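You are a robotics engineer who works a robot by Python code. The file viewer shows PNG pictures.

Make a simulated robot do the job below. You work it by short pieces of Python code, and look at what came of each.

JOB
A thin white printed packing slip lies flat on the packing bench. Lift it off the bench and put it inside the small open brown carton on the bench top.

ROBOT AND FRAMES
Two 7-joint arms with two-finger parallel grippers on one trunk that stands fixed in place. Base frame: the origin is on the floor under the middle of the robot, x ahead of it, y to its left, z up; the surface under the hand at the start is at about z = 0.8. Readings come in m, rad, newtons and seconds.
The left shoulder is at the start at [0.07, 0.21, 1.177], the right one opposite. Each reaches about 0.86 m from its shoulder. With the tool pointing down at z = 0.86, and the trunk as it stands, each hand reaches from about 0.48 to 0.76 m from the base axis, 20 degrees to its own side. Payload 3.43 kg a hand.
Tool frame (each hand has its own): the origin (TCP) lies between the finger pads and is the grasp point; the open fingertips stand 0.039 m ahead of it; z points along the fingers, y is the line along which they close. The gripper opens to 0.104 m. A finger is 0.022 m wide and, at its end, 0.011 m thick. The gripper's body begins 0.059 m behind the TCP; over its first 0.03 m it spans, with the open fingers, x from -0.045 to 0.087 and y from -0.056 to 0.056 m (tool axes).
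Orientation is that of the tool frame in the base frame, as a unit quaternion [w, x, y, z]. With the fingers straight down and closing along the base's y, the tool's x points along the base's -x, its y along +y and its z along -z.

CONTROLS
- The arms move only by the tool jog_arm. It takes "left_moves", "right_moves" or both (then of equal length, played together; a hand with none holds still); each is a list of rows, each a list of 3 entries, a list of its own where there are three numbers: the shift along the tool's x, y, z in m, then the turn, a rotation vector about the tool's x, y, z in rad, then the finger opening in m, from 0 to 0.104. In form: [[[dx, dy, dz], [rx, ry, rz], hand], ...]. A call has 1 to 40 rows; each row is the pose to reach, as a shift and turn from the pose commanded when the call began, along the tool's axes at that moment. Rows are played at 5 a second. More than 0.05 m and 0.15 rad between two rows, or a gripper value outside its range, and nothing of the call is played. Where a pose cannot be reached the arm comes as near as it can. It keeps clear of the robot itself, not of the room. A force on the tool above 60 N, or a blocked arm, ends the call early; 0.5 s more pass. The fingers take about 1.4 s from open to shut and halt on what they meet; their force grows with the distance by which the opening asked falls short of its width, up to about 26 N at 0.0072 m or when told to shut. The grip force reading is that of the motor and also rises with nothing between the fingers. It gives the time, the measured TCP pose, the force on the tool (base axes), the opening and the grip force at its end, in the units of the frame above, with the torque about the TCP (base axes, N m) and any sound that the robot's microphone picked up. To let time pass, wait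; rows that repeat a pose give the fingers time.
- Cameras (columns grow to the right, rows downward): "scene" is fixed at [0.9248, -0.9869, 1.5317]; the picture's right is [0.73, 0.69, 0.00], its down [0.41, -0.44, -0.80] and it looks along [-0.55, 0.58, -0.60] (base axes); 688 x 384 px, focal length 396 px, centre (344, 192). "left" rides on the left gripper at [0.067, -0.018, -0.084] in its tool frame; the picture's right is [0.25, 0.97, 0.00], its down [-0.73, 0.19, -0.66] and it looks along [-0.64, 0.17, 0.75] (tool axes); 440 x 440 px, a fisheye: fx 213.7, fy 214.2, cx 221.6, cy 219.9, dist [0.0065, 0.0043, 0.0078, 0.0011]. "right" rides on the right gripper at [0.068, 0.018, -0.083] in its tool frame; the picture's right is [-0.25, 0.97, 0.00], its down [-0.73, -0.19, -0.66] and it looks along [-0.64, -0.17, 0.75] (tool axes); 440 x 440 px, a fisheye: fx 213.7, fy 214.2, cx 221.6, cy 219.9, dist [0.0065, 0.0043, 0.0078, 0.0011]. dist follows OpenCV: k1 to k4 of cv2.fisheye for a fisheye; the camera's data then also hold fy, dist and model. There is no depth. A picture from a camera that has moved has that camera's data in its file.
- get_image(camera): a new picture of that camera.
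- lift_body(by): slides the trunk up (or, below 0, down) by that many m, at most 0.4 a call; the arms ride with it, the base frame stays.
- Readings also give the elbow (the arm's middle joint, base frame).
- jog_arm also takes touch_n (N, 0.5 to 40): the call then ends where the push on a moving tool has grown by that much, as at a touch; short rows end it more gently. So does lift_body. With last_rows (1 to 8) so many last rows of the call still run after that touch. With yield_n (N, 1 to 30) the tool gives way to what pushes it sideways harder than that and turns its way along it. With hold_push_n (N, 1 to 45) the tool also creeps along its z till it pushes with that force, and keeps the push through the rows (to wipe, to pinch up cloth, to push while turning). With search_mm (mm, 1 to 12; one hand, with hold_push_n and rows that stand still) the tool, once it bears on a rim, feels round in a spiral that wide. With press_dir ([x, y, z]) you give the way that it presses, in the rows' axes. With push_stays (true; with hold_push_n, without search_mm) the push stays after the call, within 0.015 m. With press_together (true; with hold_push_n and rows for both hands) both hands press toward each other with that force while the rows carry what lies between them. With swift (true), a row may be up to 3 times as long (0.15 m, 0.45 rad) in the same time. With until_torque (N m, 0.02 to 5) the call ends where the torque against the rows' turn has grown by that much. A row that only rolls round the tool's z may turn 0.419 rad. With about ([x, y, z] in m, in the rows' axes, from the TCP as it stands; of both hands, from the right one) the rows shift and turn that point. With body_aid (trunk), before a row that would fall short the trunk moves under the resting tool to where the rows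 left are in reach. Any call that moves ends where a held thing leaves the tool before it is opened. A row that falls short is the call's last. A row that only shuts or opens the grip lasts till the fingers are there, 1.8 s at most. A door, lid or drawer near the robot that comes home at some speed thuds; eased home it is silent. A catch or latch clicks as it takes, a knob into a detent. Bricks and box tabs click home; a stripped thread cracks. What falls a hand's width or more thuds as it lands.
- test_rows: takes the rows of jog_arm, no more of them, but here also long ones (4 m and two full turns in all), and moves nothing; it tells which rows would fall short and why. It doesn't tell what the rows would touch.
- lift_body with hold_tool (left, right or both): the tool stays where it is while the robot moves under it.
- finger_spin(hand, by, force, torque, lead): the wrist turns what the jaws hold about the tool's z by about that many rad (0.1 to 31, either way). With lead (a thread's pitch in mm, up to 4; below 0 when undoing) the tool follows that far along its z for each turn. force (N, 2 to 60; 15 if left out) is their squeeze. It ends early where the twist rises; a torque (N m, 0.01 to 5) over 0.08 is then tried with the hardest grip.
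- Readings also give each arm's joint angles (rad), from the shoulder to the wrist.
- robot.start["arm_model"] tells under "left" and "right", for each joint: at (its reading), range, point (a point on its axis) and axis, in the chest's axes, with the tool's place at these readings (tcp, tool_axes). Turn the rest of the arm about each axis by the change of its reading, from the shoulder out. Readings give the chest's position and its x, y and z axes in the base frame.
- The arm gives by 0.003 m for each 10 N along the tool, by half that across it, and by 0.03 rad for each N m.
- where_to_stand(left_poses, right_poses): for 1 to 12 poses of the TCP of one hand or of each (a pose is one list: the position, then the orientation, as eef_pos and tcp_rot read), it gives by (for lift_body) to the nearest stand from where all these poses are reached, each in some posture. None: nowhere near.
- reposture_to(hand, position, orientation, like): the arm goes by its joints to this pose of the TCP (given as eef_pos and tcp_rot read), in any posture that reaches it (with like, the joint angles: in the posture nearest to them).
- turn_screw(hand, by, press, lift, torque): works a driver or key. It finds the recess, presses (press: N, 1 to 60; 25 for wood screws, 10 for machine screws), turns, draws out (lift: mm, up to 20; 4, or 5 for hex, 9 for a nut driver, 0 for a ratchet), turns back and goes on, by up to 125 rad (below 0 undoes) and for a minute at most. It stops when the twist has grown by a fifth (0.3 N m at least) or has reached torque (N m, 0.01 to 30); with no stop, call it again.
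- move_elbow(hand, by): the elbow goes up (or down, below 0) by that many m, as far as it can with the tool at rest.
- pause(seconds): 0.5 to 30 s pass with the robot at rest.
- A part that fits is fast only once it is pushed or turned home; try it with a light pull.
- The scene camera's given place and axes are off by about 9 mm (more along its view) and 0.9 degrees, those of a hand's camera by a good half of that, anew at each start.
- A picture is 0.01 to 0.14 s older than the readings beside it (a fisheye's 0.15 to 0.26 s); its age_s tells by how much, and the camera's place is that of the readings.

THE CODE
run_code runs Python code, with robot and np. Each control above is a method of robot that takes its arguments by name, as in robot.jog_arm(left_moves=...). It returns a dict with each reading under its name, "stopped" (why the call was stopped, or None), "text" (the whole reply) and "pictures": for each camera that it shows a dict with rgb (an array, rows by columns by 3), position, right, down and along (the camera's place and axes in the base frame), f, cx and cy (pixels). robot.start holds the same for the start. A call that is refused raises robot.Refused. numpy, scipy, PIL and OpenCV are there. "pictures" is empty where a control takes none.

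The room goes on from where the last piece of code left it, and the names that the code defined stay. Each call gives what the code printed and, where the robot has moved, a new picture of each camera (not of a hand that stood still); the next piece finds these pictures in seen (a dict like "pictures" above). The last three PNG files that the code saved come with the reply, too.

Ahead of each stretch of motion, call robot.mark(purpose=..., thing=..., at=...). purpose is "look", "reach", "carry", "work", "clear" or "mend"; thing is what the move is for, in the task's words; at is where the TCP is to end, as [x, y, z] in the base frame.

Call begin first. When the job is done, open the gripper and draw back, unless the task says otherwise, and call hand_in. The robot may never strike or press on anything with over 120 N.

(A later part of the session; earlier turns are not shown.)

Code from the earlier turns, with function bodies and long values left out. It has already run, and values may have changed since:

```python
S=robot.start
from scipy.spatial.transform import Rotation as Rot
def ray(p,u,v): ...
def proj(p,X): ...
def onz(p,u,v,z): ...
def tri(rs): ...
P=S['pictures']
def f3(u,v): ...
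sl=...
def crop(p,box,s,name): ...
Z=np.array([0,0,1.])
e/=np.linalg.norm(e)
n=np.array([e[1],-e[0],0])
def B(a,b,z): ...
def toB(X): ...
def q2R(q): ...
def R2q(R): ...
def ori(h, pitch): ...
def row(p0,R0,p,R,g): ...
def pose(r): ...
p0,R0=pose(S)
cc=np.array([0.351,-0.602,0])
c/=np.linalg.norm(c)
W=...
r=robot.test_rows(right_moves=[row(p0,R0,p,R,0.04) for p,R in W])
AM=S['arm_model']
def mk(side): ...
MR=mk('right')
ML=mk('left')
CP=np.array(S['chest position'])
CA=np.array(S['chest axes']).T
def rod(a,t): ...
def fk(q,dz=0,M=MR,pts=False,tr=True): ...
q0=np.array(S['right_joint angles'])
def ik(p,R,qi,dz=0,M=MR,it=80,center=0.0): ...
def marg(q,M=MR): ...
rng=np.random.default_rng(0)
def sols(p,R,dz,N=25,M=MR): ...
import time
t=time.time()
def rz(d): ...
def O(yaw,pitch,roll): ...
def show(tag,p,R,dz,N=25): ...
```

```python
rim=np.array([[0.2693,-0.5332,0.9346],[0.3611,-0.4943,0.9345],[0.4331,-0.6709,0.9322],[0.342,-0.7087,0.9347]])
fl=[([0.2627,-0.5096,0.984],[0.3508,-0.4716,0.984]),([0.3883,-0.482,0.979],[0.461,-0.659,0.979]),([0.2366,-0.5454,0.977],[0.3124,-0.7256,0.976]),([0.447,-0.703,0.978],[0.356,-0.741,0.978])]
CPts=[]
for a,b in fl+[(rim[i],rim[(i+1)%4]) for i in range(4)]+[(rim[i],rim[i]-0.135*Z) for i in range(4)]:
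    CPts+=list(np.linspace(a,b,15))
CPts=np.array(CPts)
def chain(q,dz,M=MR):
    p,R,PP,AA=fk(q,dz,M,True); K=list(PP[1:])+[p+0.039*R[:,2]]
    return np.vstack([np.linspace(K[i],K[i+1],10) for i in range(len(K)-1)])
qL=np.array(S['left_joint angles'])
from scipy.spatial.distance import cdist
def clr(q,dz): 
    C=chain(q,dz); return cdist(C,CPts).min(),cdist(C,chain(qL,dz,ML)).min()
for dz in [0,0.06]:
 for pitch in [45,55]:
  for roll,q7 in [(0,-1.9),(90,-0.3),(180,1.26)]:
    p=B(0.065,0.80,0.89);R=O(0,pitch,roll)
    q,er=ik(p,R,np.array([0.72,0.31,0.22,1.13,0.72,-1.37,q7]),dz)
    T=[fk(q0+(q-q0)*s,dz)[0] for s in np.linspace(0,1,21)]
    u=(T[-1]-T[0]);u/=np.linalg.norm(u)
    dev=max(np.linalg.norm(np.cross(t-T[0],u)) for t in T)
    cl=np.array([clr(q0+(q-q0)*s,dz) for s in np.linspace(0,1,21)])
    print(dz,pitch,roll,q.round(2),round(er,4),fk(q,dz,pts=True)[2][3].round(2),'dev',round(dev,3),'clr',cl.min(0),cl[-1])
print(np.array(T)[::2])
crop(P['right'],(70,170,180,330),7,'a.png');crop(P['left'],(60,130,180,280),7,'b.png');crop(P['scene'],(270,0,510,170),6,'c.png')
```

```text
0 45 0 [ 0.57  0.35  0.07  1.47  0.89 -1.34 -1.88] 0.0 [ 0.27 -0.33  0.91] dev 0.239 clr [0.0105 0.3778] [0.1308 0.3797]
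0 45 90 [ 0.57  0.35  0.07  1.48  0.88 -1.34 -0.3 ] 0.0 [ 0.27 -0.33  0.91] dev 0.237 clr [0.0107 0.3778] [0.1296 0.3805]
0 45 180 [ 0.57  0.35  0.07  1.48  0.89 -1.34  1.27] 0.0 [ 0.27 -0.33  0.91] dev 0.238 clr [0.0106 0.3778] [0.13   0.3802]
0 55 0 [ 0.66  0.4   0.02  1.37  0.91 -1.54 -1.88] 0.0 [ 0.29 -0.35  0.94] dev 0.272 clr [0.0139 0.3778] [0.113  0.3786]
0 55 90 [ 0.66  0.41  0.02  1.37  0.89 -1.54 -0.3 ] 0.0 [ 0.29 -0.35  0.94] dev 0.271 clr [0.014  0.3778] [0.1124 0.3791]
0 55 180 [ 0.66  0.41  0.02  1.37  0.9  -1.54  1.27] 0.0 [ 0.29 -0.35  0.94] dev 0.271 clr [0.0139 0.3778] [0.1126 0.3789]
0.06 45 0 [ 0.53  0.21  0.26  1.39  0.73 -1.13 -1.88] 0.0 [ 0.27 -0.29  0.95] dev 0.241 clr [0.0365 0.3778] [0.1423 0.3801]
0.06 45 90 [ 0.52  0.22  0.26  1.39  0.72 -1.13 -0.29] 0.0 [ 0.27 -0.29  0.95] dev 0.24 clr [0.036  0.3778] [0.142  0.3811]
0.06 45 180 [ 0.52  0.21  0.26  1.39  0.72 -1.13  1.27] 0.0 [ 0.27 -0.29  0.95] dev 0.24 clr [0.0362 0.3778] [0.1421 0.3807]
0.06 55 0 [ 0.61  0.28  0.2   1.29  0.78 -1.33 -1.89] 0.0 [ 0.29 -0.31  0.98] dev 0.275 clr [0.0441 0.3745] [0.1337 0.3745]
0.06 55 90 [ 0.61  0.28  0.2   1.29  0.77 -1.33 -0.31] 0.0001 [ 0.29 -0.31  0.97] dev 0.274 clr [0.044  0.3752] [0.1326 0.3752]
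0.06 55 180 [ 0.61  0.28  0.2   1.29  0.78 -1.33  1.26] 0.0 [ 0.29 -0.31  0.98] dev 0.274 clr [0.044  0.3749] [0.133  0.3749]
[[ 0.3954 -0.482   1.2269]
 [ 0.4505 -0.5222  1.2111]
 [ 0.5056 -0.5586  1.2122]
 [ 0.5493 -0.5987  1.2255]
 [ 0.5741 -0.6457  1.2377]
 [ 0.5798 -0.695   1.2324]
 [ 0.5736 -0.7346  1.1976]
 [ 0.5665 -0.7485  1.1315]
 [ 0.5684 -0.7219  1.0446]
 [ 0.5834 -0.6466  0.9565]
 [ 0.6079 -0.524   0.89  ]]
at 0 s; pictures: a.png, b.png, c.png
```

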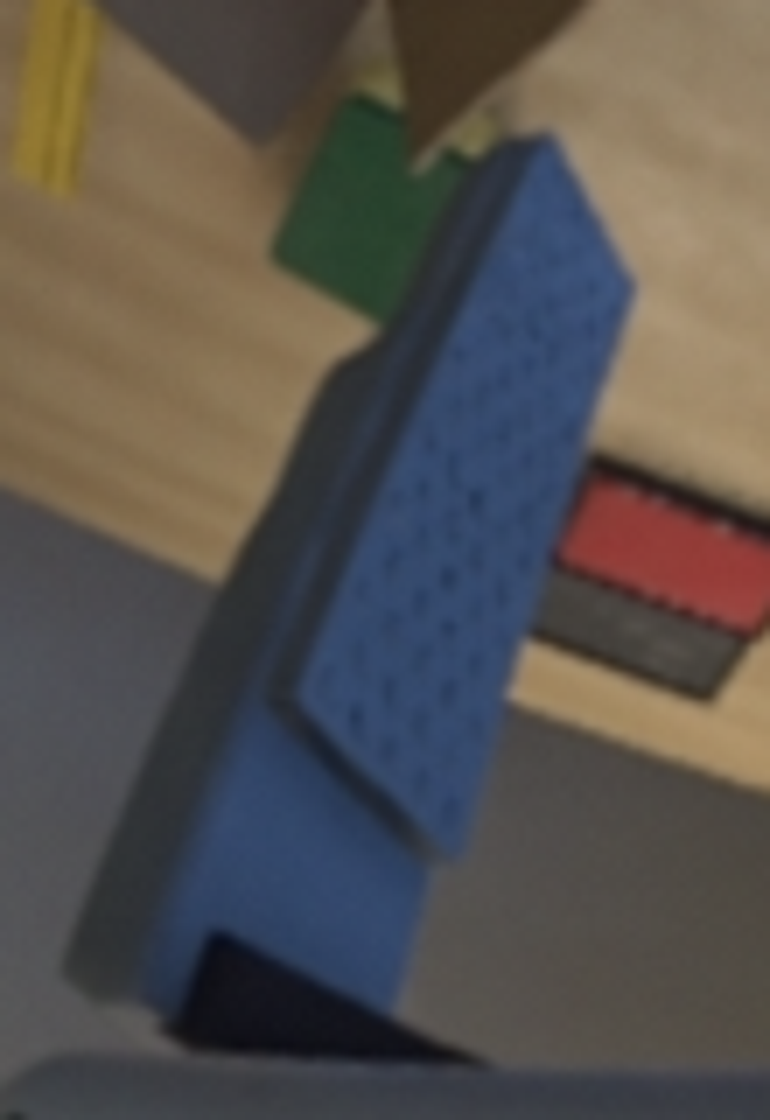

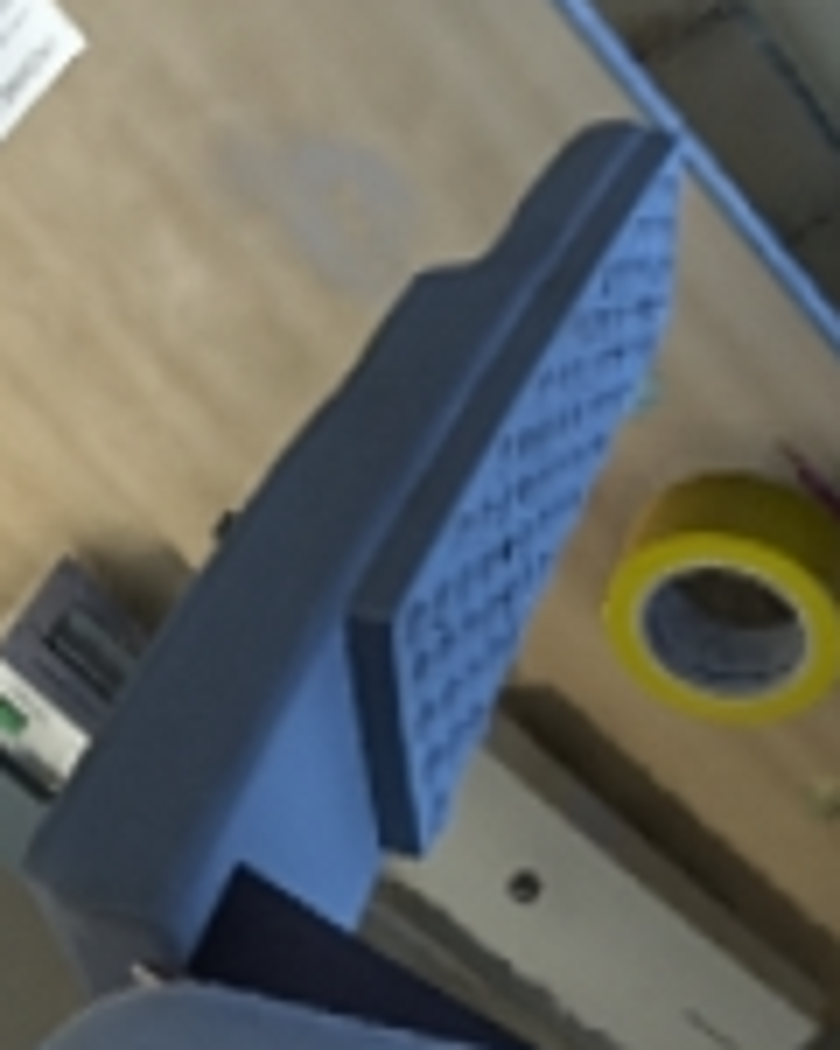

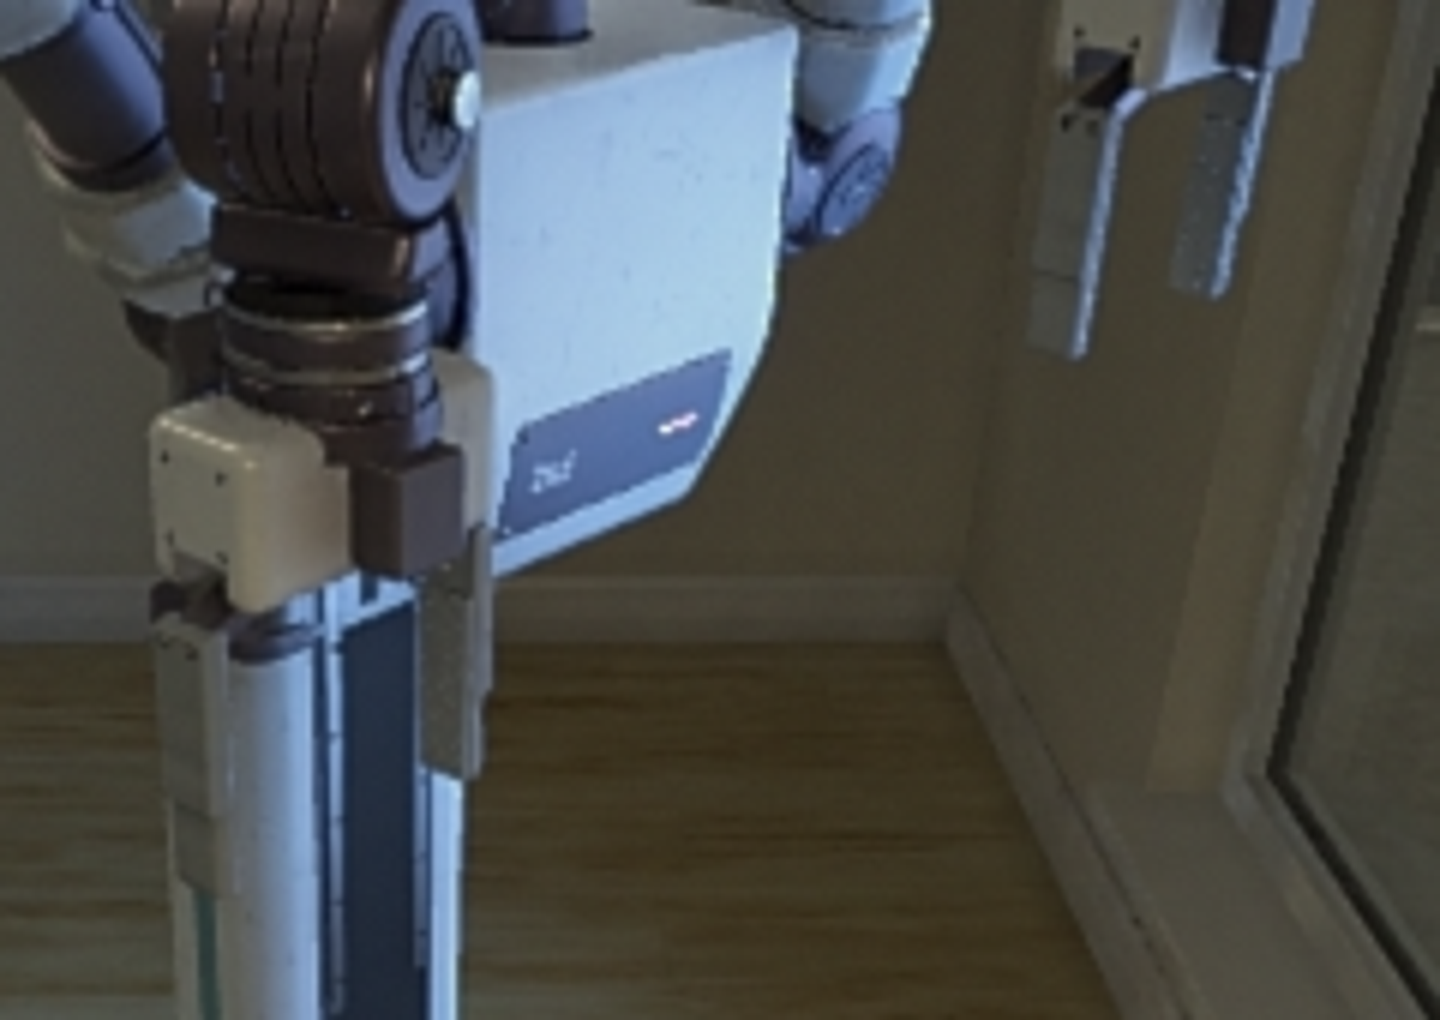

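```python
def pathstats(qa,qb,dz):
    ss=np.linspace(0,1,21)
    T=np.array([fk(qa+(qb-qa)*s,dz)[0] for s in ss])
    L=np.linspace(T[0],T[-1],30)
    dev=cdist(T,L).min(1).max()
    cl=np.array([clr(qa+(qb-qa)*s,dz) for s in ss]).min(0)
    return round(dev,3),round(min(T[0,2],T[-1,2])-T[:,2].min(),3),cl.round(3),round(np.linalg.norm(np.diff(T,axis=0),axis=1).sum(),3)
res=[]
for dz in [0,0.08,0.12]:
 for (a,b,z) in [(0.08,0.78,0.98),(0.08,0.75,1.05),(0.08,0.70,1.1),(0.12,0.70,1.0),(0.08,0.65,1.1),(0.14,0.65,1.1)]:
  for pitch in [30,45]:
    p=B(a,b,z);R=O(0,pitch,90)
    for qi in [[0.4,0.3,0.1,1.8,0.7,-1.37,-0.3],[0.3,0.4,0.5,1.8,0.,-1.37,0.3],[0.5,0.1,0.6,1.8,0.5,-1.2,0]]:
        q,er=ik(p,R,np.array(qi),dz)
        if er<1e-3: print(dz,(a,b,z),pitch,q.round(2),round(marg(q),2),*pathstats(q0,q,dz))
```

```text
, 0.78, 0.98) 45 [ 0.6   0.54  0.01  1.7   0.13 -1.69  0.5 ] 0.32 0.17 0.0 [0.04 0.36] 0.466
0 (0.08, 0.78, 0.98) 45 [ 0.68  0.63 -0.32  1.63  0.95 -1.72 -0.04] 0.29 0.223 0.0 [0.042 0.346] 0.579
0 (0.08, 0.75, 1.05) 30 [ 0.81  0.94 -0.77  1.91  0.98 -1.75  0.34] 0.25 0.169 0.0 [0.06  0.305] 0.436
0 (0.08, 0.75, 1.05) 30 [ 0.59  0.77 -0.24  1.95  0.18 -1.7   0.73] 0.3 0.125 0.0 [0.054 0.305] 0.373
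0 (0.08, 0.75, 1.05) 30 [ 0.87  0.96 -0.88  1.89  1.11 -1.77  0.28] 0.24 0.177 0.0 [0.068 0.305] 0.449
0 (0.08, 0.75, 1.05) 45 [ 0.83  0.79 -0.51  1.78  0.91 -1.97  0.12] 0.03 0.218 0.0 [0.055 0.319] 0.535
0 (0.08, 0.75, 1.05) 45 [ 0.7   0.56 -0.    1.83  0.09 -1.91  0.49] 0.1 0.172 0.0 [0.049 0.324] 0.436
0 (0.08, 0.75, 1.05) 45 [ 0.82  0.79 -0.49  1.79  0.88 -1.97  0.13] 0.04 0.217 0.0 [0.054 0.32 ] 0.531
0 (0.08, 0.7, 1.1) 30 [ 0.93  1.01 -0.81  2.11  0.73 -1.97  0.59] 0.04 0.162 0.0 [0.087 0.262] 0.414
0 (0.08, 0.7, 1.1) 30 [ 0.67  0.74 -0.21  2.12  0.07 -1.94  0.75] 0.06 0.134 0.0 [0.052 0.262] 0.374
0 (0.08, 0.7, 1.1) 30 [ 0.95  1.02 -0.85  2.11  0.75 -1.97  0.59] 0.03 0.163 0.0 [0.091 0.262] 0.416
0 (0.12, 0.7, 1.0) 30 [ 0.99  0.98 -1.25  1.99  0.87 -1.8   0.8 ] 0.2 0.177 0.0 [0.082 0.261] 0.47
0 (0.12, 0.7, 1.0) 30 [ 0.64  0.86 -0.61  2.02  0.18 -1.76  1.07] 0.24 0.156 0.0 [0.052 0.261] 0.439
0 (0.12, 0.7, 1.0) 30 [ 1.15  0.98 -1.5   1.97  1.1  -1.83  0.72] 0.18 0.186 0.0 [0.078 0.261] 0.484
0 (0.12, 0.7, 1.0) 45 [ 0.82  0.81 -0.77  1.9   0.91 -1.98  0.41] 0.03 0.206 0.0 [0.053 0.269] 0.504
0 (0.12, 0.7, 1.0) 45 [ 0.61  0.58 -0.21  1.93  0.13 -1.92  0.71] 0.08 0.173 0.0 [0.053 0.269] 0.452
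0 (0.12, 0.7, 1.0) 45 [ 0.83  0.82 -0.79  1.89  0.93 -1.99  0.4 ] 0.02 0.207 0.0 [0.054 0.269] 0.507
0.08 (0.08, 0.78, 0.98) 30 [ 0.42  0.38 -0.09  1.63  0.91 -1.12 -0.12] 0.56 0.177 0.0 [0.069 0.372] 0.532
0.08 (0.08, 0.78, 0.98) 30 [ 0.41  0.72 -0.41  1.67  0.55 -1.29  0.63] 0.71 0.14 0.0 [0.077 0.378] 0.461
0.08 (0.08, 0.78, 0.98) 30 [ 0.43  0.31 -0.01  1.63  0.92 -1.08 -0.23] 0.55 0.183 0.0 [0.071 0.365] 0.552
0.08 (0.08, 0.78, 0.98) 45 [ 0.54  0.45 -0.12  1.55  0.92 -1.46 -0.13] 0.55 0.222 0.0 [0.081 0.368] 0.615
0.08 (0.08, 0.78, 0.98) 45 [ 0.47  0.52 -0.02  1.62  0.19 -1.5   0.53] 0.51 0.168 0.0 [0.082 0.378] 0.5
0.08 (0.08, 0.78, 0.98) 45 [ 0.54  0.45 -0.12  1.56  0.91 -1.46 -0.13] 0.55 0.222 0.0 [0.081 0.368] 0.615
0.08 (0.08, 0.75, 1.05) 30 [ 0.68  0.85 -0.84  1.81  1.31 -1.57  0.13] 0.16 0.182 0.0 [0.105 0.331] 0.484
0.08 (0.08, 0.75, 1.05) 30 [ 0.48  0.85 -0.44  1.89  0.37 -1.54  0.82] 0.46 0.128 0.0 [0.098 0.331] 0.402
0.08 (0.08, 0.75, 1.05) 30 [ 0.73  0.85 -0.91  1.78  1.47 -1.59  0.02] 0.0 0.193 0.0 [0.109 0.331] 0.509
0.08 (0.08, 0.75, 1.05) 45 [ 0.65  0.73 -0.47  1.75  1.03 -1.79  0.06] 0.21 0.215 0.0 [0.099 0.337] 0.554
0.08 (0.08, 0.75, 1.05) 45 [ 0.52  0.56 -0.03  1.81  0.15 -1.74  0.55] 0.27 0.163 0.0 [0.093 0.339] 0.447
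0.08 (0.08, 0.75, 1.05) 45 [ 0.64  0.72 -0.45  1.75  0.99 -1.79  0.08] 0.22 0.212 0.0 [0.098 0.337] 0.548
0.08 (0.08, 0.7, 1.1) 30 [ 0.83  1.06 -1.    2.09  0.81 -1.81  0.74] 0.2 0.154 0.0 [0.156 0.278] 0.41
0.08 (0.08, 0.7, 1.1) 30 [ 0.5   0.86 -0.37  2.11  0.17 -1.78  0.94] 0.23 0.127 0.0 [0.1   0.278] 0.375
0.08 (0.08, 0.7, 1.1) 30 [ 0.92  1.07 -1.14  2.09  0.91 -1.82  0.71] 0.19 0.159 0.0 [0.167 0.278] 0.417
0.08 (0.08, 0.7, 1.1) 45 [ 0.57  0.58 -0.05  2.02  0.11 -1.97  0.59] 0.03 0.163 0.0 [0.094 0.289] 0.413
0.08 (0.12, 0.7, 1.0) 30 [ 1.1   0.89 -1.72  1.83  1.43 -1.71  0.62] 0.03 0.196 0.0 [0.092 0.305] 0.53
0.08 (0.12, 0.7, 1.0) 30 [ 0.7   0.94 -1.01  1.92  0.42 -1.62  1.19] 0.39 0.172 0.0 [0.116 0.305] 0.499
0.08 (0.12, 0.7, 1.0) 30 [ 0.49  0.07 -0.06  1.82  1.47 -0.95 -0.87] 0.0 0.195 0.0 [0.085 0.261] 0.646
0.08 (0.12, 0.7, 1.0) 45 [ 0.68  0.76 -0.82  1.81  1.08 -1.8   0.34] 0.21 0.206 0.0 [0.1   0.301] 0.538
0.08 (0.12, 0.7, 1.0) 45 [ 0.47  0.61 -0.3   1.88  0.22 -1.74  0.78] 0.27 0.167 0.0 [0.094 0.301] 0.481
0.08 (0.12, 0.7, 1.0) 45 [ 0.71  0.78 -0.88  1.8   1.17 -1.81  0.3 ] 0.19 0.211 0.0 [0.103 0.301] 0.547
0.08 (0.08, 0.65, 1.1) 30 [ 0.85  1.09 -1.05  2.26  0.56 -1.93  1.05] 0.08 0.156 0.0 [0.166 0.249] 0.416
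0.08 (0.08, 0.65, 1.1) 30 [ 0.47  0.84 -0.37  2.26  0.02 -1.92  1.1 ] 0.09 0.137 0.0 [0.099 0.249] 0.387
0.08 (0.08, 0.65, 1.1) 30 [ 0.92  1.11 -1.15  2.26  0.62 -1.93  1.04] 0.08 0.159 0.0 [0.171 0.249] 0.42
0.08 (0.14, 0.65, 1.1) 30 [ 1.07  0.95 -1.27  2.13  0.59 -1.97  1.07] 0.04 0.188 0.0 [0.16  0.207] 0.5
0.08 (0.14, 0.65, 1.1) 30 [ 0.7   0.78 -0.63  2.14  0.02 -1.96  1.2 ] 0.05 0.176 0.0 [0.105 0.207] 0.474
0.08 (0.14, 0.65, 1.1) 30 [ 1.21  0.96 -1.48  2.12  0.75 -1.98  1.04] 0.02 0.193 0.0 [0.16  0.207] 0.511
0.12 (0.08, 0.78, 0.98) 30 [ 0.38  0.25  0.06  1.57  0.78 -0.96 -0.14] 0.65 0.178 0.0 [0.087 0.378] 0.556
0.12 (0.08, 0.78, 0.98) 30 [ 0.37  0.65 -0.39  1.59  0.6  -1.18  0.57] 0.83 0.146 0.0 [0.088 0.378] 0.493
0.12 (0.08, 0.78, 0.98) 30 [ 0.39  0.21  0.11  1.57  0.77 -0.94 -0.2 ] 0.61 0.181 0.0 [0.088 0.378] 0.566
0.12 (0.08, 0.78, 0.98) 45 [ 0.49  0.35 -0.    1.51  0.82 -1.32 -0.14] 0.65 0.22 0.0 [0.101 0.378] 0.631
0.12 (0.08, 0.78, 0.98) 45 [ 0.42  0.5  -0.04  1.56  0.22 -1.39  0.54] 0.61 0.17 0.0 [0.103 0.378] 0.526
0.12 (0.08, 0.78, 0.98) 45 [ 0.49  0.34  0.    1.5   0.83 -1.32 -0.15] 0.64 0.222 0.0 [0.101 0.378] 0.635
0.12 (0.08, 0.75, 1.05) 30 [ 0.5   0.63 -0.51  1.75  1.32 -1.36 -0.13] 0.14 0.186 0.0 [0.119 0.348] 0.526
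0.12 (0.08, 0.75, 1.05) 30 [ 0.45  0.86 -0.56  1.83  0.52 -1.46  0.8 ] 0.55 0.134 0.0 [0.126 0.351] 0.43
0.12 (0.08, 0.75, 1.05) 30 [ 0.48  0.45 -0.29  1.74  1.36 -1.24 -0.41] 0.11 0.196 0.0 [0.116 0.331] 0.575
0.12 (0.08, 0.75, 1.05) 45 [ 0.56  0.65 -0.4   1.71  1.05 -1.68  0.  ] 0.33 0.213 0.0 [0.121 0.35 ] 0.57
0.12 (0.08, 0.75, 1.05) 45 [ 0.45  0.55 -0.05  1.78  0.19 -1.64  0.57] 0.37 0.16 0.0 [0.118 0.353] 0.462
0.12 (0.08, 0.75, 1.05) 45 [ 0.56  0.65 -0.4   1.71  1.05 -1.67  0.01] 0.33 0.213 0.0 [0.121 0.35 ] 0.569
0.12 (0.08, 0.7, 1.1) 30 [ 0.84  1.07 -1.17  2.05  0.9  -1.73  0.8 ] 0.28 0.156 0.0 [0.188 0.294] 0.427
0.12 (0.08, 0.7, 1.1) 30 [ 0.47  0.93 -0.51  2.08  0.23 -1.7   1.05] 0.31 0.13 0.0 [0.144 0.294] 0.392
0.12 (0.08, 0.7, 1.1) 30 [ 0.99  1.08 -1.39  2.04  1.08 -1.75  0.73] 0.26 0.164 0.0 [0.184 0.294] 0.439
0.12 (0.08, 0.7, 1.1) 45 [ 0.67  0.87 -0.67  1.97  0.97 -1.94  0.35] 0.07 0.194 0.0 [0.145 0.299] 0.489
0.12 (0.08, 0.7, 1.1) 45 [ 0.47  0.59 -0.08  2.    0.16 -1.88  0.63] 0.13 0.157 0.0 [0.119 0.299] 0.419
0.12 (0.08, 0.7, 1.1) 45 [ 0.65  0.86 -0.63  1.97  0.93 -1.93  0.36] 0.08 0.192 0.0 [0.142 0.299] 0.485
0.12 (0.12, 0.7, 1.0) 30 [ 0.42  0.3  -0.36  1.74  1.47 -1.07 -0.46] 0.0 0.189 0.0 [0.106 0.317] 0.574
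0.12 (0.12, 0.7, 1.0) 30 [ 0.76  0.93 -1.26  1.83  0.71 -1.56  1.1 ] 0.45 0.182 0.0 [0.124 0.332] 0.536
0.12 (0.12, 0.7, 1.0) 30 [ 0.4   0.22 -0.24  1.75  1.39 -1.01 -0.52] 0.07 0.187 0.0 [0.105 0.311] 0.578
0.12 (0.12, 0.7, 1.0) 45 [ 0.6   0.69 -0.79  1.74  1.2  -1.69  0.22] 0.26 0.212 0.0 [0.123 0.323] 0.57
0.12 (0.12, 0.7, 1.0) 45 [ 0.42  0.62 -0.36  1.82  0.29 -1.64  0.8 ] 0.37 0.168 0.0 [0.119 0.323] 0.506
0.12 (0.12, 0.7, 1.0) 45 [ 0.67  0.71 -0.9   1.71  1.4  -1.72  0.1 ] 0.06 0.223 0.0 [0.126 0.323] 0.595
0.12 (0.08, 0.65, 1.1) 30 [ 0.88  1.11 -1.23  2.23  0.57 -1.84  1.18] 0.17 0.16 0.0 [0.187 0.267] 0.437
0.12 (0.08, 0.65, 1.1) 30 [ 0.45  0.94 -0.53  2.23  0.06 -1.83  1.26] 0.17 0.141 0.0 [0.146 0.267] 0.405
0.12 (0.08, 0.65, 1.1) 30 [ 1.02  1.13 -1.43  2.23  0.68 -1.85  1.16] 0.16 0.165 0.0 [0.185 0.267] 0.448
0.12 (0.08, 0.65, 1.1) 45 [ 0.42  0.6  -0.12  2.17  0.11 -2.    0.76] 0.01 0.154 0.0 [0.12  0.266] 0.413
0.12 (0.14, 0.65, 1.1) 30 [ 1.09  0.95 -1.45  2.09  0.65 -1.9   1.16] 0.11 0.194 0.0 [0.176 0.228] 0.524
0.12 (0.14, 0.65, 1.1) 30 [ 0.69  0.84 -0.77  2.11  0.05 -1.88  1.33] 0.13 0.18 0.0 [0.142 0.228] 0.495
0.12 (0.14, 0.65, 1.1) 30 [ 1.4   0.92 -1.92  2.08  1.03 -1.94  1.07] 0.07 0.202 0.0 [0.171 0.228] 0.547
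0.12 (0.14, 0.65, 1.1) 45 [ 0.58  0.59 -0.36  2.04  0.13 -2.    0.88] 0.01 0.179 0.0 [0.122 0.227] 0.481
at 0 s; pictures: none, as the robot has not moved
```

```python
from scipy.spatial.transform import Slerp
print({k:v for k,v in r.items() if k!='pictures'})
def sim(q,WP,dz,verb=True):
    p,R=fk(q,dz)
    for tag,p1,R1 in WP:
        N=int(max(np.linalg.norm(p1-p)/0.02,np.linalg.norm(Rot.from_matrix(R.T@R1).as_rotvec())/0.08))+1
        sp=Slerp([0,1],Rot.from_matrix([R,R1]));em=0;cm=9;mm=9
        for s in np.linspace(0,1,N+1)[1:]:
            q,er=ik(p+(p1-p)*s,sp(s).as_matrix(),q,dz);em=max(em,er);cm=min(cm,clr(q,dz)[0]);mm=min(mm,marg(q))
        print('  ',tag,q.round(2),'err %.4f clr %.3f marg %.2f'%(em,cm,mm),'elbow',fk(q,dz,pts=True)[2][3].round(2))
        p,R=p1,R1
    return q
def tcp_for_tip(tip,R,off=np.array([0.011,0,0.039])): return tip-R@off
for dz,pit in [(0.10,55),(0.10,60),(0.12,55),(0.15,55)]:
    print(dz,pit)
    qm,er=ik(B(0.08,0.75,1.05),O(0,40,90),np.array([0.45,0.7,-0.3,1.8,0.4,-1.55,0.65]),dz)
    print(qm,pathstats(q0,qm,dz))
    Rs=O(0,pit,90)
    WP=[('touch',tcp_for_tip(B(0.065,0.84,0.797),Rs),Rs),('slid',tcp_for_tip(B(0.10,0.612,0.797),Rs),Rs),('up',B(0.10,0.56,0.87),O(0,45,110)),('back',B(0.10,0.47,0.83),O(0,10,170)),('pre',B(0.10,0.48,0.80),O(0,0,180)),('pinch',B(0.10,0.54,0.80),O(0,0,180)),('lift',B(0.10,0.56,0.95),O(0,0,180)),('high',B(0.05,0.62,1.1),O(-10,25,180)),('over',cc+1.12*Z-0.06*c,O(-22,50,180)),('in',cc+0.96*Z-0.0*c,O(-22,70,180))]
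    sim(qm,WP,dz)
```

```text
{'stopped': None, 'text': 'right hand would fall short: row 1, 2, 3, 5, 6, 7, 8, 9 (row 1: joint 1, 2 at its end (1 is at the shoulder); short by 0.086 m and 0.192 rad; another posture of the arm reaches the last pose; with body_aid the robot looks for a place from which the rows are in reach)', 'right hand would fall short': 'row 1, 2, 3, 5, 6, 7, 8, 9 (row 1: joint 1, 2 at its end (1 is at the shoulder); short by 0.086 m and 0.192 rad; another posture of the arm reaches the last pose; with body_aid the robot looks for a place from which the rows are in reach)'}
0.1 55
[ 0.4579  0.648  -0.1904  1.8252  0.361  -1.6215  0.5473] (np.float64(0.154), np.float64(0.0), array([0.106, 0.342]), np.float64(0.442))
   touch [ 0.57  0.38  0.17  0.97  0.13 -1.05  0.37] err 0.0000 clr 0.088 marg 0.43 elbow [ 0.27 -0.34  1.02]
   slid [ 0.17  0.56 -0.54  1.82  0.67 -1.52  0.7 ] err 0.0000 clr 0.092 marg 0.49 elbow [ 0.15 -0.38  0.98]
   up [ 0.68  0.89 -1.53  2.02  0.72 -1.69  1.75] err 0.0002 clr 0.109 marg 0.32 elbow [ 0.23 -0.47  1.09]
   back [ 1.08 -0.13 -2.57  1.96  0.22 -2.01  3.  ] err 0.5012 clr 0.123 marg 0.00 elbow [ 0.37 -0.15  1.09]
   pre [ 1.2  -0.4  -2.57  1.98  0.36 -2.01  3.  ] err 0.6742 clr 0.412 marg 0.00 elbow [ 0.36 -0.06  1.14]
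   pinch [ 1.21 -0.4  -2.57  2.02  0.21 -2.01  3.  ] err 0.6684 clr 0.425 marg 0.00 elbow [ 0.36 -0.06  1.14]
   lift [ 1.43  0.01 -2.57  2.11  0.14 -2.01  3.  ] err 0.7022 clr 0.337 marg 0.00 elbow [ 0.42 -0.2   1.2 ]
   high [ 1.8   0.99 -2.47  2.34  0.87 -2.01  3.  ] err 0.4324 clr 0.160 marg 0.00 elbow [ 0.28 -0.5   1.3 ]
   over [ 2.01  1.65 -2.32  2.41  1.39 -2.01  2.14] err 0.0888 clr 0.118 marg 0.00 elbow [ 0.07 -0.57  1.26]
   in [ 0.15  0.46  0.7   1.88  0.26 -1.98  1.78] err 0.1395 clr 0.050 marg 0.00 elbow [ 0.14 -0.39  0.97]
0.1 60
[ 0.4579  0.648  -0.1904  1.8252  0.361  -1.6215  0.5473] (np.float64(0.154), np.float64(0.0), array([0.106, 0.342]), np.float64(0.442))
   touch [ 0.64  0.38  0.22  0.88  0.11 -1.11  0.31] err 0.0000 clr 0.091 marg 0.42 elbow [ 0.29 -0.35  1.03]
   slid [ 0.14  0.45 -0.32  1.81  0.5  -1.56  0.64] err 0.0000 clr 0.095 marg 0.44 elbow [ 0.14 -0.35  0.96]
   up [ 0.6   0.89 -1.38  2.02  0.55 -1.68  1.83] err 0.0002 clr 0.111 marg 0.33 elbow [ 0.21 -0.47  1.08]
   back [ 1.08 -0.13 -2.57  1.96  0.22 -2.01  3.  ] err 0.5012 clr 0.119 marg 0.00 elbow [ 0.37 -0.15  1.09]
   pre [ 1.2  -0.4  -2.57  1.98  0.36 -2.01  3.  ] err 0.6742 clr 0.412 marg 0.00 elbow [ 0.36 -0.06  1.14]
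   pinch [ 1.21 -0.4  -2.57  2.02  0.21 -2.01  3.  ] err 0.6684 clr 0.425 marg 0.00 elbow [ 0.36 -0.06  1.14]
   lift [ 1.43  0.01 -2.57  2.11  0.14 -2.01  3.  ] err 0.7022 clr 0.337 marg 0.00 elbow [ 0.42 -0.2   1.2 ]
   high [ 1.8   0.99 -2.47  2.34  0.87 -2.01  3.  ] err 0.4324 clr 0.160 marg 0.00 elbow [ 0.28 -0.5   1.3 ]
   over [ 2.01  1.65 -2.32  2.41  1.39 -2.01  2.14] err 0.0888 clr 0.118 marg 0.00 elbow [ 0.07 -0.57  1.26]
   in [ 0.15  0.46  0.7   1.88  0.26 -1.98  1.78] err 0.1395 clr 0.050 marg 0.00 elbow [ 0.14 -0.39  0.97]
0.12 55
[ 0.4253  0.6419 -0.2008  1.804   0.3724 -1.5725  0.5623] (np.float64(0.153), np.float64(0.0), array([0.118, 0.35 ]), np.float64(0.451))
   touch [ 0.57  0.38  0.15  0.89  0.11 -0.99  0.41] err 0.0000 clr 0.089 marg 0.48 elbow [ 0.27 -0.35  1.04]
   slid [ 0.14  0.51 -0.51  1.76  0.69 -1.45  0.65] err 0.0000 clr 0.093 marg 0.56 elbow [ 0.14 -0.37  0.99]
   up [ 0.75  0.84 -1.71  1.94  1.   -1.66  1.61] err 0.0002 clr 0.121 marg 0.35 elbow [ 0.24 -0.45  1.1 ]
   back [ 1.09 -0.3  -2.57  2.04  0.19 -2.01  3.  ] err 0.5874 clr 0.137 marg 0.00 elbow [ 0.35 -0.09  1.12]
   pre [ 1.21 -0.4  -2.57  1.93  0.47 -2.01  3.  ] err 0.6292 clr 0.428 marg 0.00 elbow [ 0.36 -0.06  1.16]
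   pinch [ 1.24 -0.4  -2.57  1.98  0.34 -2.01  3.  ] err 0.6469 clr 0.436 marg 0.00 elbow [ 0.36 -0.06  1.17]
   lift [ 1.41 -0.02 -2.57  2.06  0.21 -2.01  3.  ] err 0.7023 clr 0.327 marg 0.00 elbow [ 0.41 -0.19  1.21]
   high [ 1.8   0.94 -2.57  2.31  0.92 -2.01  3.  ] err 0.4522 clr 0.161 marg 0.00 elbow [ 0.29 -0.49  1.32]
   over [ 2.01  1.64 -2.43  2.4   1.46 -2.01  2.15] err 0.0625 clr 0.110 marg 0.00 elbow [ 0.08 -0.57  1.27]
   in [ 0.08  0.51  0.58  1.84  0.55 -1.94  1.65] err 0.1161 clr 0.050 marg 0.00 elbow [ 0.12 -0.4   1.  ]
0.15 55
[ 0.3821  0.6301 -0.2166  1.7652  0.3862 -1.4972  0.585 ] (np.float64(0.152), np.float64(0.0), array([0.138, 0.365]), np.float64(0.467))
   touch [ 0.6   0.39  0.11  0.74  0.08 -0.87  0.47] err 0.0001 clr 0.095 marg 0.56 elbow [ 0.28 -0.35  1.07]
   slid [ 0.11  0.43 -0.44  1.67  0.68 -1.34  0.59] err 0.0001 clr 0.096 marg 0.67 elbow [ 0.13 -0.35  1.  ]
   up [ 0.7   0.72 -1.77  1.78  1.47 -1.61  1.23] err 0.0002 clr 0.145 marg 0.00 elbow [ 0.25 -0.42  1.11]
   back [ 1.15 -0.4  -2.57  2.04  0.37 -2.01  3.  ] err 0.5992 clr 0.152 marg 0.00 elbow [ 0.35 -0.06  1.17]
   pre [ 1.22 -0.4  -2.57  1.87  0.62 -2.01  3.  ] err 0.5874 clr 0.447 marg 0.00 elbow [ 0.36 -0.06  1.19]
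   pinch [ 1.26 -0.4  -2.57  1.93  0.5  -2.01  3.  ] err 0.6259 clr 0.453 marg 0.00 elbow [ 0.37 -0.06  1.2 ]
   lift [ 1.46  0.01 -2.57  1.98  0.54 -2.01  3.  ] err 0.7258 clr 0.385 marg 0.00 elbow [ 0.42 -0.2   1.26]
   high [ 1.72  0.91 -2.57  2.26  0.91 -2.01  3.  ] err 0.4598 clr 0.163 marg 0.00 elbow [ 0.3  -0.48  1.34]
   over [ 1.66  1.57 -2.27  2.38  1.47 -2.01  2.17] err 0.0616 clr 0.108 marg 0.00 elbow [ 0.09 -0.56  1.31]
   in [ 0.03  0.6   0.36  1.74  1.06 -1.91  1.37] err 0.0887 clr 0.050 marg 0.00 elbow [ 0.11 -0.42  1.04]
at 0 s; pictures: none, as the robot has not moved
```

```python
def selfmotion(q,dz,step=0.12,N=25):
    p,R=fk(q,dz);out=[]
    for sg in (1,-1):
        qq=q.copy();v0=None;L=[]
        for k in range(N):
            pp,RR,PP,AA=fk(qq,dz,MR,True);J=np.r_[np.cross(AA,pp-PP).T,0.3*AA.T]
            v=np.linalg.svd(J)[2][-1]
            if v0 is None: v=v*np.sign(v[1])*sg
            elif v@v0<0: v=-v
            v0=v;qq,er=ik(p,R,qq+step*v,dz)
            if er>1e-3 or marg(qq)<0.02: break
            L.append(qq)
        out=out+L if sg==1 else L[::-1]+[q]+out
    return out
def armclr(q,dz): return cdist(chain(q,dz)[:-10],CPts).min()
def scan(tag,p,R,qi,dz,k=4):
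    q,er=ik(p,R,np.array(qi,float),dz);print(tag,dz,round(er,4))
    if er<1e-3:
        for qq in selfmotion(q,dz)[::k]: print('    ',qq.round(2),'m %.2f clr %.3f'%(marg(qq),armclr(qq,dz)),fk(qq,dz,pts=True)[2][3].round(2))
for yaw in (0,-12):
    Rs=O(yaw,58,90)
    scan(f'touch {yaw}',tcp_for_tip(B(0.065,0.84,0.797),Rs),Rs,[0.6,0.39,0.11,0.74,0.08,-0.87,0.47],0.13,5)
Rs=O(0,58,90)
scan('slid',tcp_for_tip(B(0.10,0.612,0.797),Rs),Rs,[0.11,0.43,-0.44,1.67,0.68,-1.34,0.59],0.13)
for yaw in (0,15):
    scan(f'pinch {yaw}',B(0.10,0.50,0.80),O(yaw,0,180),[-0.16,-0.09,-0.29,1.76,1.06,0.09,1.46],0.13,3)
for dz in (0.13,0.25):
    scan('in',cc+0.96*Z,O(-22,68,180),[0.03,0.6,0.36,1.74,0.5,-1.7,1.37],dz)
    scan('over',cc+1.12*Z-0.06*c,O(-22,50,180),[0.03,0.6,0.36,1.74,0.5,-1.7,1.37],dz)
```

```text
touch 0 0.13 0.0
     [ 1.16  0.16  1.81  0.67  0.59 -0.13 -1.55] m 0.56 clr 0.160 [ 0.38 -0.29  1.16]
     [ 1.04  0.14  1.4   0.63  0.67 -0.33 -1.18] m 0.54 clr 0.160 [ 0.37 -0.29  1.14]
     [ 0.92  0.15  1.01  0.64  0.65 -0.56 -0.81] m 0.55 clr 0.160 [ 0.35 -0.29  1.11]
     [ 0.79  0.19  0.66  0.69  0.54 -0.77 -0.42] m 0.60 clr 0.148 [ 0.33 -0.3   1.08]
     [ 0.68  0.28  0.37  0.76  0.33 -0.92  0.01] m 0.68 clr 0.120 [ 0.3  -0.32  1.06]
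     [ 0.62  0.4   0.14  0.79  0.04 -0.98  0.46] m 0.75 clr 0.092 [ 0.28 -0.35  1.06]
     [ 0.63  0.52 -0.1   0.77 -0.25 -0.95  0.9 ] m 0.73 clr 0.080 [ 0.28 -0.38  1.08]
     [ 0.72  0.63 -0.42  0.71 -0.48 -0.83  1.31] m 0.68 clr 0.092 [ 0.28 -0.41  1.1 ]
     [ 0.85  0.69 -0.81  0.66 -0.61 -0.66  1.67] m 0.62 clr 0.116 [ 0.3  -0.42  1.13]
     [ 1.    0.71 -1.25  0.63 -0.67 -0.47  2.  ] m 0.59 clr 0.137 [ 0.32 -0.42  1.16]
     [ 1.13  0.7  -1.7   0.64 -0.65 -0.27  2.32] m 0.60 clr 0.153 [ 0.33 -0.42  1.18]
touch -12 0.13 0.0
     [ 1.16  0.19  1.81  0.52  0.6   0.08 -1.32] m 0.49 clr 0.183 [ 0.38 -0.3   1.16]
     [ 1.09  0.2   1.42  0.41  0.72 -0.1  -0.95] m 0.38 clr 0.183 [ 0.37 -0.31  1.15]
     [ 1.01  0.21  1.01  0.38  0.74 -0.34 -0.59] m 0.35 clr 0.183 [ 0.37 -0.31  1.14]
     [ 0.9   0.22  0.63  0.46  0.67 -0.62 -0.26] m 0.43 clr 0.173 [ 0.35 -0.3   1.11]
     [ 0.78  0.27  0.3   0.58  0.51 -0.85  0.12] m 0.54 clr 0.149 [ 0.33 -0.31  1.09]
     [ 0.7   0.37  0.05  0.67  0.24 -0.99  0.54] m 0.63 clr 0.120 [ 0.31 -0.34  1.07]
     [ 0.7   0.48 -0.17  0.69 -0.08 -1.01  0.98] m 0.65 clr 0.101 [ 0.3  -0.37  1.08]
     [ 0.77  0.57 -0.43  0.63 -0.37 -0.94  1.4 ] m 0.60 clr 0.106 [ 0.3  -0.39  1.11]
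     [ 0.9   0.61 -0.78  0.54 -0.58 -0.78  1.77] m 0.50 clr 0.128 [ 0.32 -0.4   1.14]
     [ 1.03  0.6  -1.19  0.44 -0.7  -0.55  2.09] m 0.40 clr 0.153 [ 0.34 -0.39  1.16]
     [ 1.13  0.56 -1.62  0.38 -0.74 -0.3   2.4 ] m 0.34 clr 0.171 [ 0.35 -0.37  1.17]
slid 0.13 0.0
     [ 0.39 -0.36  0.57  1.67  1.06 -0.88 -0.95] m 0.04 clr 0.187 [ 0.22 -0.1   1.  ]
     [ 0.27 -0.18  0.26  1.65  1.19 -1.02 -0.74] m 0.22 clr 0.187 [ 0.19 -0.15  0.98]
     [ 0.21  0.03 -0.03  1.64  1.26 -1.18 -0.48] m 0.21 clr 0.187 [ 0.17 -0.22  0.97]
     [ 0.18  0.22 -0.27  1.65  1.19 -1.33 -0.15] m 0.27 clr 0.187 [ 0.16 -0.28  0.97]
     [ 0.15  0.35 -0.38  1.69  0.96 -1.41  0.21] m 0.50 clr 0.187 [ 0.15 -0.32  0.98]
     [ 0.12  0.42 -0.38  1.72  0.64 -1.44  0.56] m 0.57 clr 0.187 [ 0.14 -0.35  0.98]
     [ 0.11  0.47 -0.34  1.74  0.29 -1.45  0.88] m 0.56 clr 0.174 [ 0.13 -0.36  0.99]
     [ 0.11  0.5  -0.28  1.75 -0.07 -1.45  1.19] m 0.55 clr 0.156 [ 0.13 -0.37  1.  ]
     [ 0.13  0.52 -0.25  1.74 -0.42 -1.45  1.51] m 0.56 clr 0.140 [ 0.14 -0.38  1.  ]
     [ 0.19  0.55 -0.25  1.71 -0.76 -1.43  1.84] m 0.58 clr 0.128 [ 0.16 -0.39  1.01]
     [ 0.28  0.61 -0.34  1.67 -1.06 -1.39  2.18] m 0.41 clr 0.122 [ 0.18 -0.4   1.03]
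     [ 0.41  0.69 -0.57  1.64 -1.23 -1.3   2.51] m 0.24 clr 0.122 [ 0.21 -0.42  1.06]
pinch 0 0.13 0.0
     [-0.13 -0.36  0.21  1.28  0.61  0.59  1.58] m 0.05 clr 0.314 [ 0.05 -0.09  0.97]
     [-0.13 -0.27  0.02  1.23  0.85  0.52  1.74] m 0.13 clr 0.314 [ 0.06 -0.12  0.96]
     [-0.1  -0.18 -0.17  1.16  1.06  0.42  1.88] m 0.22 clr 0.314 [ 0.06 -0.14  0.96]
     [-0.06 -0.09 -0.38  1.09  1.26  0.28  2.01] m 0.21 clr 0.314 [ 0.08 -0.17  0.95]
     [-0.01 -0.02 -0.59  1.01  1.42  0.11  2.12] m 0.04 clr 0.314 [ 0.09 -0.19  0.95]
pinch 15 0.13 0.0001
     [-0.23 -0.36  0.43  1.41  0.02  0.53  1.36] m 0.04 clr 0.289 [ 0.02 -0.1   0.97]
     [-0.26 -0.26  0.23  1.4   0.26  0.52  1.51] m 0.14 clr 0.289 [ 0.01 -0.12  0.97]
     [-0.26 -0.17  0.04  1.38  0.51  0.48  1.66] m 0.24 clr 0.289 [ 0.01 -0.15  0.96]
     [-0.25 -0.06 -0.16  1.34  0.74  0.42  1.8 ] m 0.34 clr 0.289 [ 0.01 -0.18  0.96]
     [-0.21  0.03 -0.36  1.29  0.96  0.33  1.94] m 0.43 clr 0.289 [ 0.02 -0.21  0.95]
     [-0.15  0.12 -0.57  1.24  1.16  0.21  2.06] m 0.31 clr 0.289 [ 0.04 -0.24  0.95]
     [-0.08  0.2  -0.8   1.17  1.34  0.06  2.17] m 0.13 clr 0.289 [ 0.06 -0.26  0.95]
in 0.13 0.0002
     [ 0.55  0.22  1.35  1.77 -1.25 -1.99  2.47] m 0.02 clr 0.103 [ 0.25 -0.32  1.02]
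     [ 0.4   0.24  1.17  1.82 -0.87 -1.91  2.31] m 0.09 clr 0.103 [ 0.21 -0.32  1.  ]
     [ 0.28  0.28  1.01  1.85 -0.48 -1.88  2.14] m 0.13 clr 0.104 [ 0.18 -0.33  0.99]
     [ 0.17  0.34  0.84  1.86 -0.09 -1.86  1.95] m 0.14 clr 0.104 [ 0.15 -0.35  0.99]
     [ 0.09  0.42  0.68  1.86  0.31 -1.87  1.77] m 0.14 clr 0.104 [ 0.12 -0.37  0.99]
     [ 0.04  0.53  0.51  1.83  0.7  -1.89  1.59] m 0.11 clr 0.103 [ 0.11 -0.4   1.01]
     [ 0.    0.66  0.32  1.8   1.08 -1.95  1.42] m 0.06 clr 0.102 [ 0.1  -0.44  1.03]
over 0.13 0.0621
in 0.25 0.0001
     [ 1.14  0.16  1.88  1.54  0.92 -0.58 -0.34] m 0.55 clr 0.128 [ 0.38 -0.29  1.27]
     [ 0.93  0.1   1.6   1.5   1.09 -0.75 -0.13] m 0.38 clr 0.128 [ 0.35 -0.28  1.22]
     [ 0.72  0.1   1.3   1.47  1.22 -0.94  0.09] m 0.24 clr 0.128 [ 0.31 -0.27  1.17]
     [ 0.52  0.14  1.02  1.46  1.3  -1.14  0.33] m 0.17 clr 0.128 [ 0.26 -0.29  1.13]
     [ 0.35  0.21  0.78  1.47  1.25 -1.32  0.64] m 0.22 clr 0.128 [ 0.21 -0.3   1.11]
     [ 0.22  0.25  0.67  1.52  1.03 -1.43  1.  ] m 0.44 clr 0.128 [ 0.17 -0.32  1.1 ]
     [ 0.14  0.26  0.67  1.57  0.71 -1.47  1.35] m 0.53 clr 0.128 [ 0.14 -0.32  1.09]
     [ 0.09  0.26  0.72  1.6   0.36 -1.49  1.66] m 0.52 clr 0.128 [ 0.12 -0.32  1.09]
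     [ 0.06  0.27  0.78  1.61 -0.   -1.49  1.97] m 0.51 clr 0.128 [ 0.11 -0.33  1.09]
     [ 0.06  0.3   0.84  1.6  -0.37 -1.49  2.28] m 0.52 clr 0.128 [ 0.11 -0.33  1.1 ]
     [ 0.05  0.34  0.87  1.57 -0.72 -1.47  2.6 ] m 0.40 clr 0.128 [ 0.11 -0.35  1.1 ]
     [ 0.05  0.42  0.85  1.52 -1.03 -1.43  2.94] m 0.06 clr 0.128 [ 0.1  -0.38  1.11]
over 0.25 0.0
     [ 0.51 -0.01  1.43  2.23 -1.44 -1.82  2.5 ] m 0.03 clr 0.249 [ 0.25 -0.24  1.12]
     [ 0.3   0.04  1.19  2.24 -1.08 -1.8   2.47] m 0.21 clr 0.249 [ 0.18 -0.25  1.09]
     [ 0.11  0.14  0.97  2.25 -0.72 -1.78  2.42] m 0.23 clr 0.249 [ 0.12 -0.28  1.08]
     [-0.06  0.27  0.76  2.25 -0.35 -1.77  2.37] m 0.24 clr 0.249 [ 0.07 -0.32  1.09]
     [-0.2   0.43  0.56  2.25  0.03 -1.77  2.32] m 0.24 clr 0.249 [ 0.03 -0.37  1.11]
     [-0.31  0.62  0.37  2.25  0.41 -1.77  2.26] m 0.24 clr 0.249 [ 0.01 -0.43  1.15]
     [-0.38  0.83  0.17  2.25  0.78 -1.78  2.21] m 0.22 clr 0.249 [ 0.01 -0.48  1.2 ]
     [-0.39  1.04 -0.06  2.24  1.14 -1.8   2.17] m 0.21 clr 0.249 [ 0.03 -0.52  1.25]
     [-0.28  1.22 -0.36  2.23  1.44 -1.82  2.14] m 0.02 clr 0.249 [ 0.06 -0.54  1.29]
at 0 s; pictures: none, as the robot has not moved
```

```python
pm,Rm=B(0.085,0.755,1.03),O(-8,43,90)
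qm,er=ik(pm,Rm,np.array([0.45,0.6,-0.25,1.75,0.5,-1.55,0.55]),0.12)
print(qm,er,pathstats(q0,qm,0.12))
assert pathstats(q0,qm,0.12)[0]<0.19 and pathstats(q0,qm,0.12)[2][0]>0.11
robot.mark(purpose="reach",thing="packing slip",at=pm.tolist())
r=robot.lift_body(by=0.12);print(r['stopped'],r['chest position'])
r=robot.reposture_to(hand='right',position=pm.tolist(),orientation=R2q(Rm),like=qm.tolist());print(r['text'])
```

```text
[ 0.5271  0.6802 -0.4027  1.6826  0.5216 -1.6401  0.6512] 0.00010050132017269507 (np.float64(0.183), np.float64(0.0), array([0.121, 0.353]), np.float64(0.507))
None [0.0035, -0.002, 1.2966]
time: 6.5
left_eef_pos: [0.4427, -0.0599, 1.3725]
left_tcp_rot: [-0.001, 0.0, 1.0, 0.002]
left_force: [0.7, -0.6, 0.1]
left_moment: [-0.03, 0.01, 0.0]
left_grip_width: 0.1041
left_grasp_force: 0.1
left_joint angles: [2.756, -0.182, -2.297, 1.386, -0.709, 1.304, -2.985]
left_elbow: [0.2205, 0.1211, 1.6111]
right_eef_pos: [0.5914, -0.4778, 1.0306]
right_tcp_rot: [0.358, 0.414, 0.818, -0.179]
right_force: [1.1, 0.3, -0.1]
right_moment: [0.0, 0.0, 0.0]
right_grip_width: 0.1039
right_grasp_force: 0.0
right_joint angles: [0.511, 0.693, -0.393, 1.716, 0.468, -1.651, 0.71]
right_elbow: [0.235, -0.429, 1.0654]
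trunk travel left (down, up): [-0.792, 0.148]
chest position: [0.0039, -0.0031, 1.2959]
chest axes: [[1.0, 0.0, -0.0035], [0.0, 1.0, 0.002], [0.0035, -0.002, 1.0]]
at 7 s; pictures: scene, right, left
```

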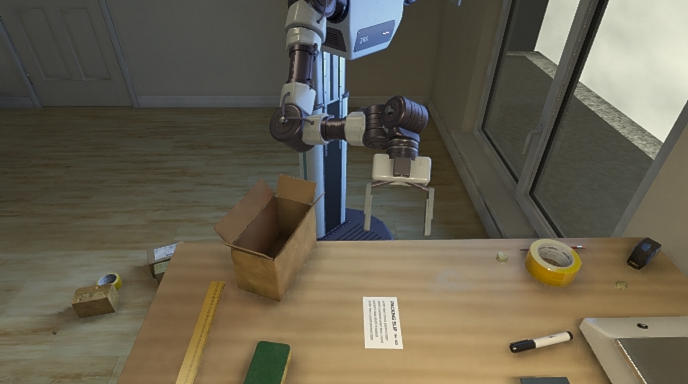

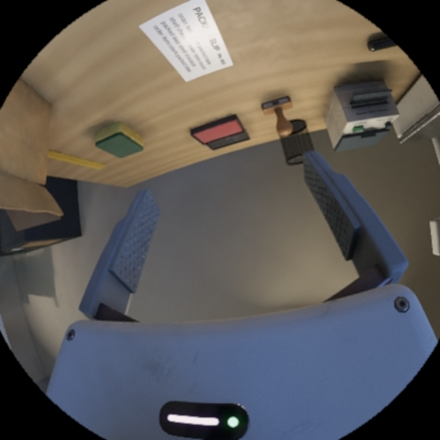

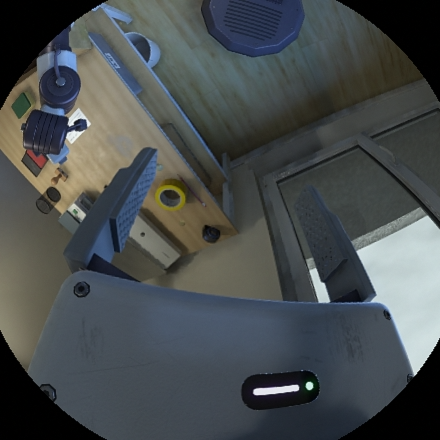

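```python
r1=r;P1=dict(seen)
crop(P1['right'],(120,0,260,100),8,'a.png')
for uv in [(139.5,27),(233.5,64.5),(186,81.5)]: print(toB(onz(P1['right'],*uv,0.8)))
for uv,i in [((139.5,27),0),((233.5,64.5),2),((186,81.5),3)]:
    X,er=tri([ray(P1['right'],*uv),ray(P['right'],*f3(*sl['right'][i]))]);print(toB(X),er)
p1,R1=pose(r1)
Rs=O(-8,58,90)
def test(WP,rr):
    pa,Ra=pose(rr);return robot.test_rows(right_moves=[row(pa,Ra,p,R,0.03) for p,R in WP])['text']
W1=[(tcp_for_tip(B(0.065,0.84,0.83),Rs),Rs),(tcp_for_tip(B(0.065,0.84,0.792),Rs),Rs),(tcp_for_tip(B(0.09,0.612,0.795),Rs),Rs)]
print(test(W1,r1))
for roll in (0,180):
  for yaw in (0,10,20):
    W2=[(B(0.09,0.57,0.87),O(-4,50,90)),(B(0.085,0.50,0.85),O(yaw/2,25,(90+roll)/2)),(B(0.08,0.48,0.80),O(yaw,0,roll)),(B(0.085,0.54,0.80),O(yaw,0,roll))]
    print(roll,yaw,test(W1+W2,r1))
```

```text
[0.0224 0.7816 0.8   ]
[0.0975 0.911  0.8   ]
[0.0191 0.9094 0.8   ]
[0.0276 0.7725 0.8128] [0.0019, 0.0019]
[0.098  0.9004 0.809 ] [0.0005, 0.0005]
[0.0238 0.8956 0.8116] [0.0009, 0.0009]
every row is in reach
0 0 right hand would fall short: row 6, 7 (row 6: joint 6 at its end (1 is at the shoulder); short by 0.051 m and 0.838 rad; another posture of the arm reaches the last pose; with body_aid the robot looks for a place from which the rows are in reach)
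0 10 right hand would fall short: row 6, 7 (row 6: joint 6 at its end (1 is at the shoulder); short by 0.044 m and 0.768 rad; another posture of the arm reaches the last pose; with body_aid the robot looks for a place from which the rows are in reach)
0 20 right hand would fall short: row 6, 7 (row 6: joint 3, 6 at its end (1 is at the shoulder); short by 0.039 m and 0.681 rad; another posture of the arm reaches the last pose; with body_aid the robot looks for a place from which the rows are in reach)
180 0 right hand would fall short: row 5, 6, 7 (row 5: joint 3, 7 at its end (1 is at the shoulder); short by 0.007 m and 0.087 rad; another posture of the arm reaches the last pose; with body_aid the robot looks for a place from which the rows are in reach)
180 10 right hand would fall short: row 5, 6, 7 (row 5: joint 3, 7 at its end (1 is at the shoulder); short by 0.013 m and 0.14 rad; another posture of the arm reaches the last pose; with body_aid the robot looks for a place from which the rows are in reach)
180 20 right hand would fall short: row 5, 6, 7 (row 5: joint 3, 7 at its end (1 is at the shoulder); short by 0.018 m and 0.209 rad; another posture of the arm reaches the last pose; with body_aid the robot looks for a place from which the rows are in reach)
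at 7 s; pictures: scene, a.png
```

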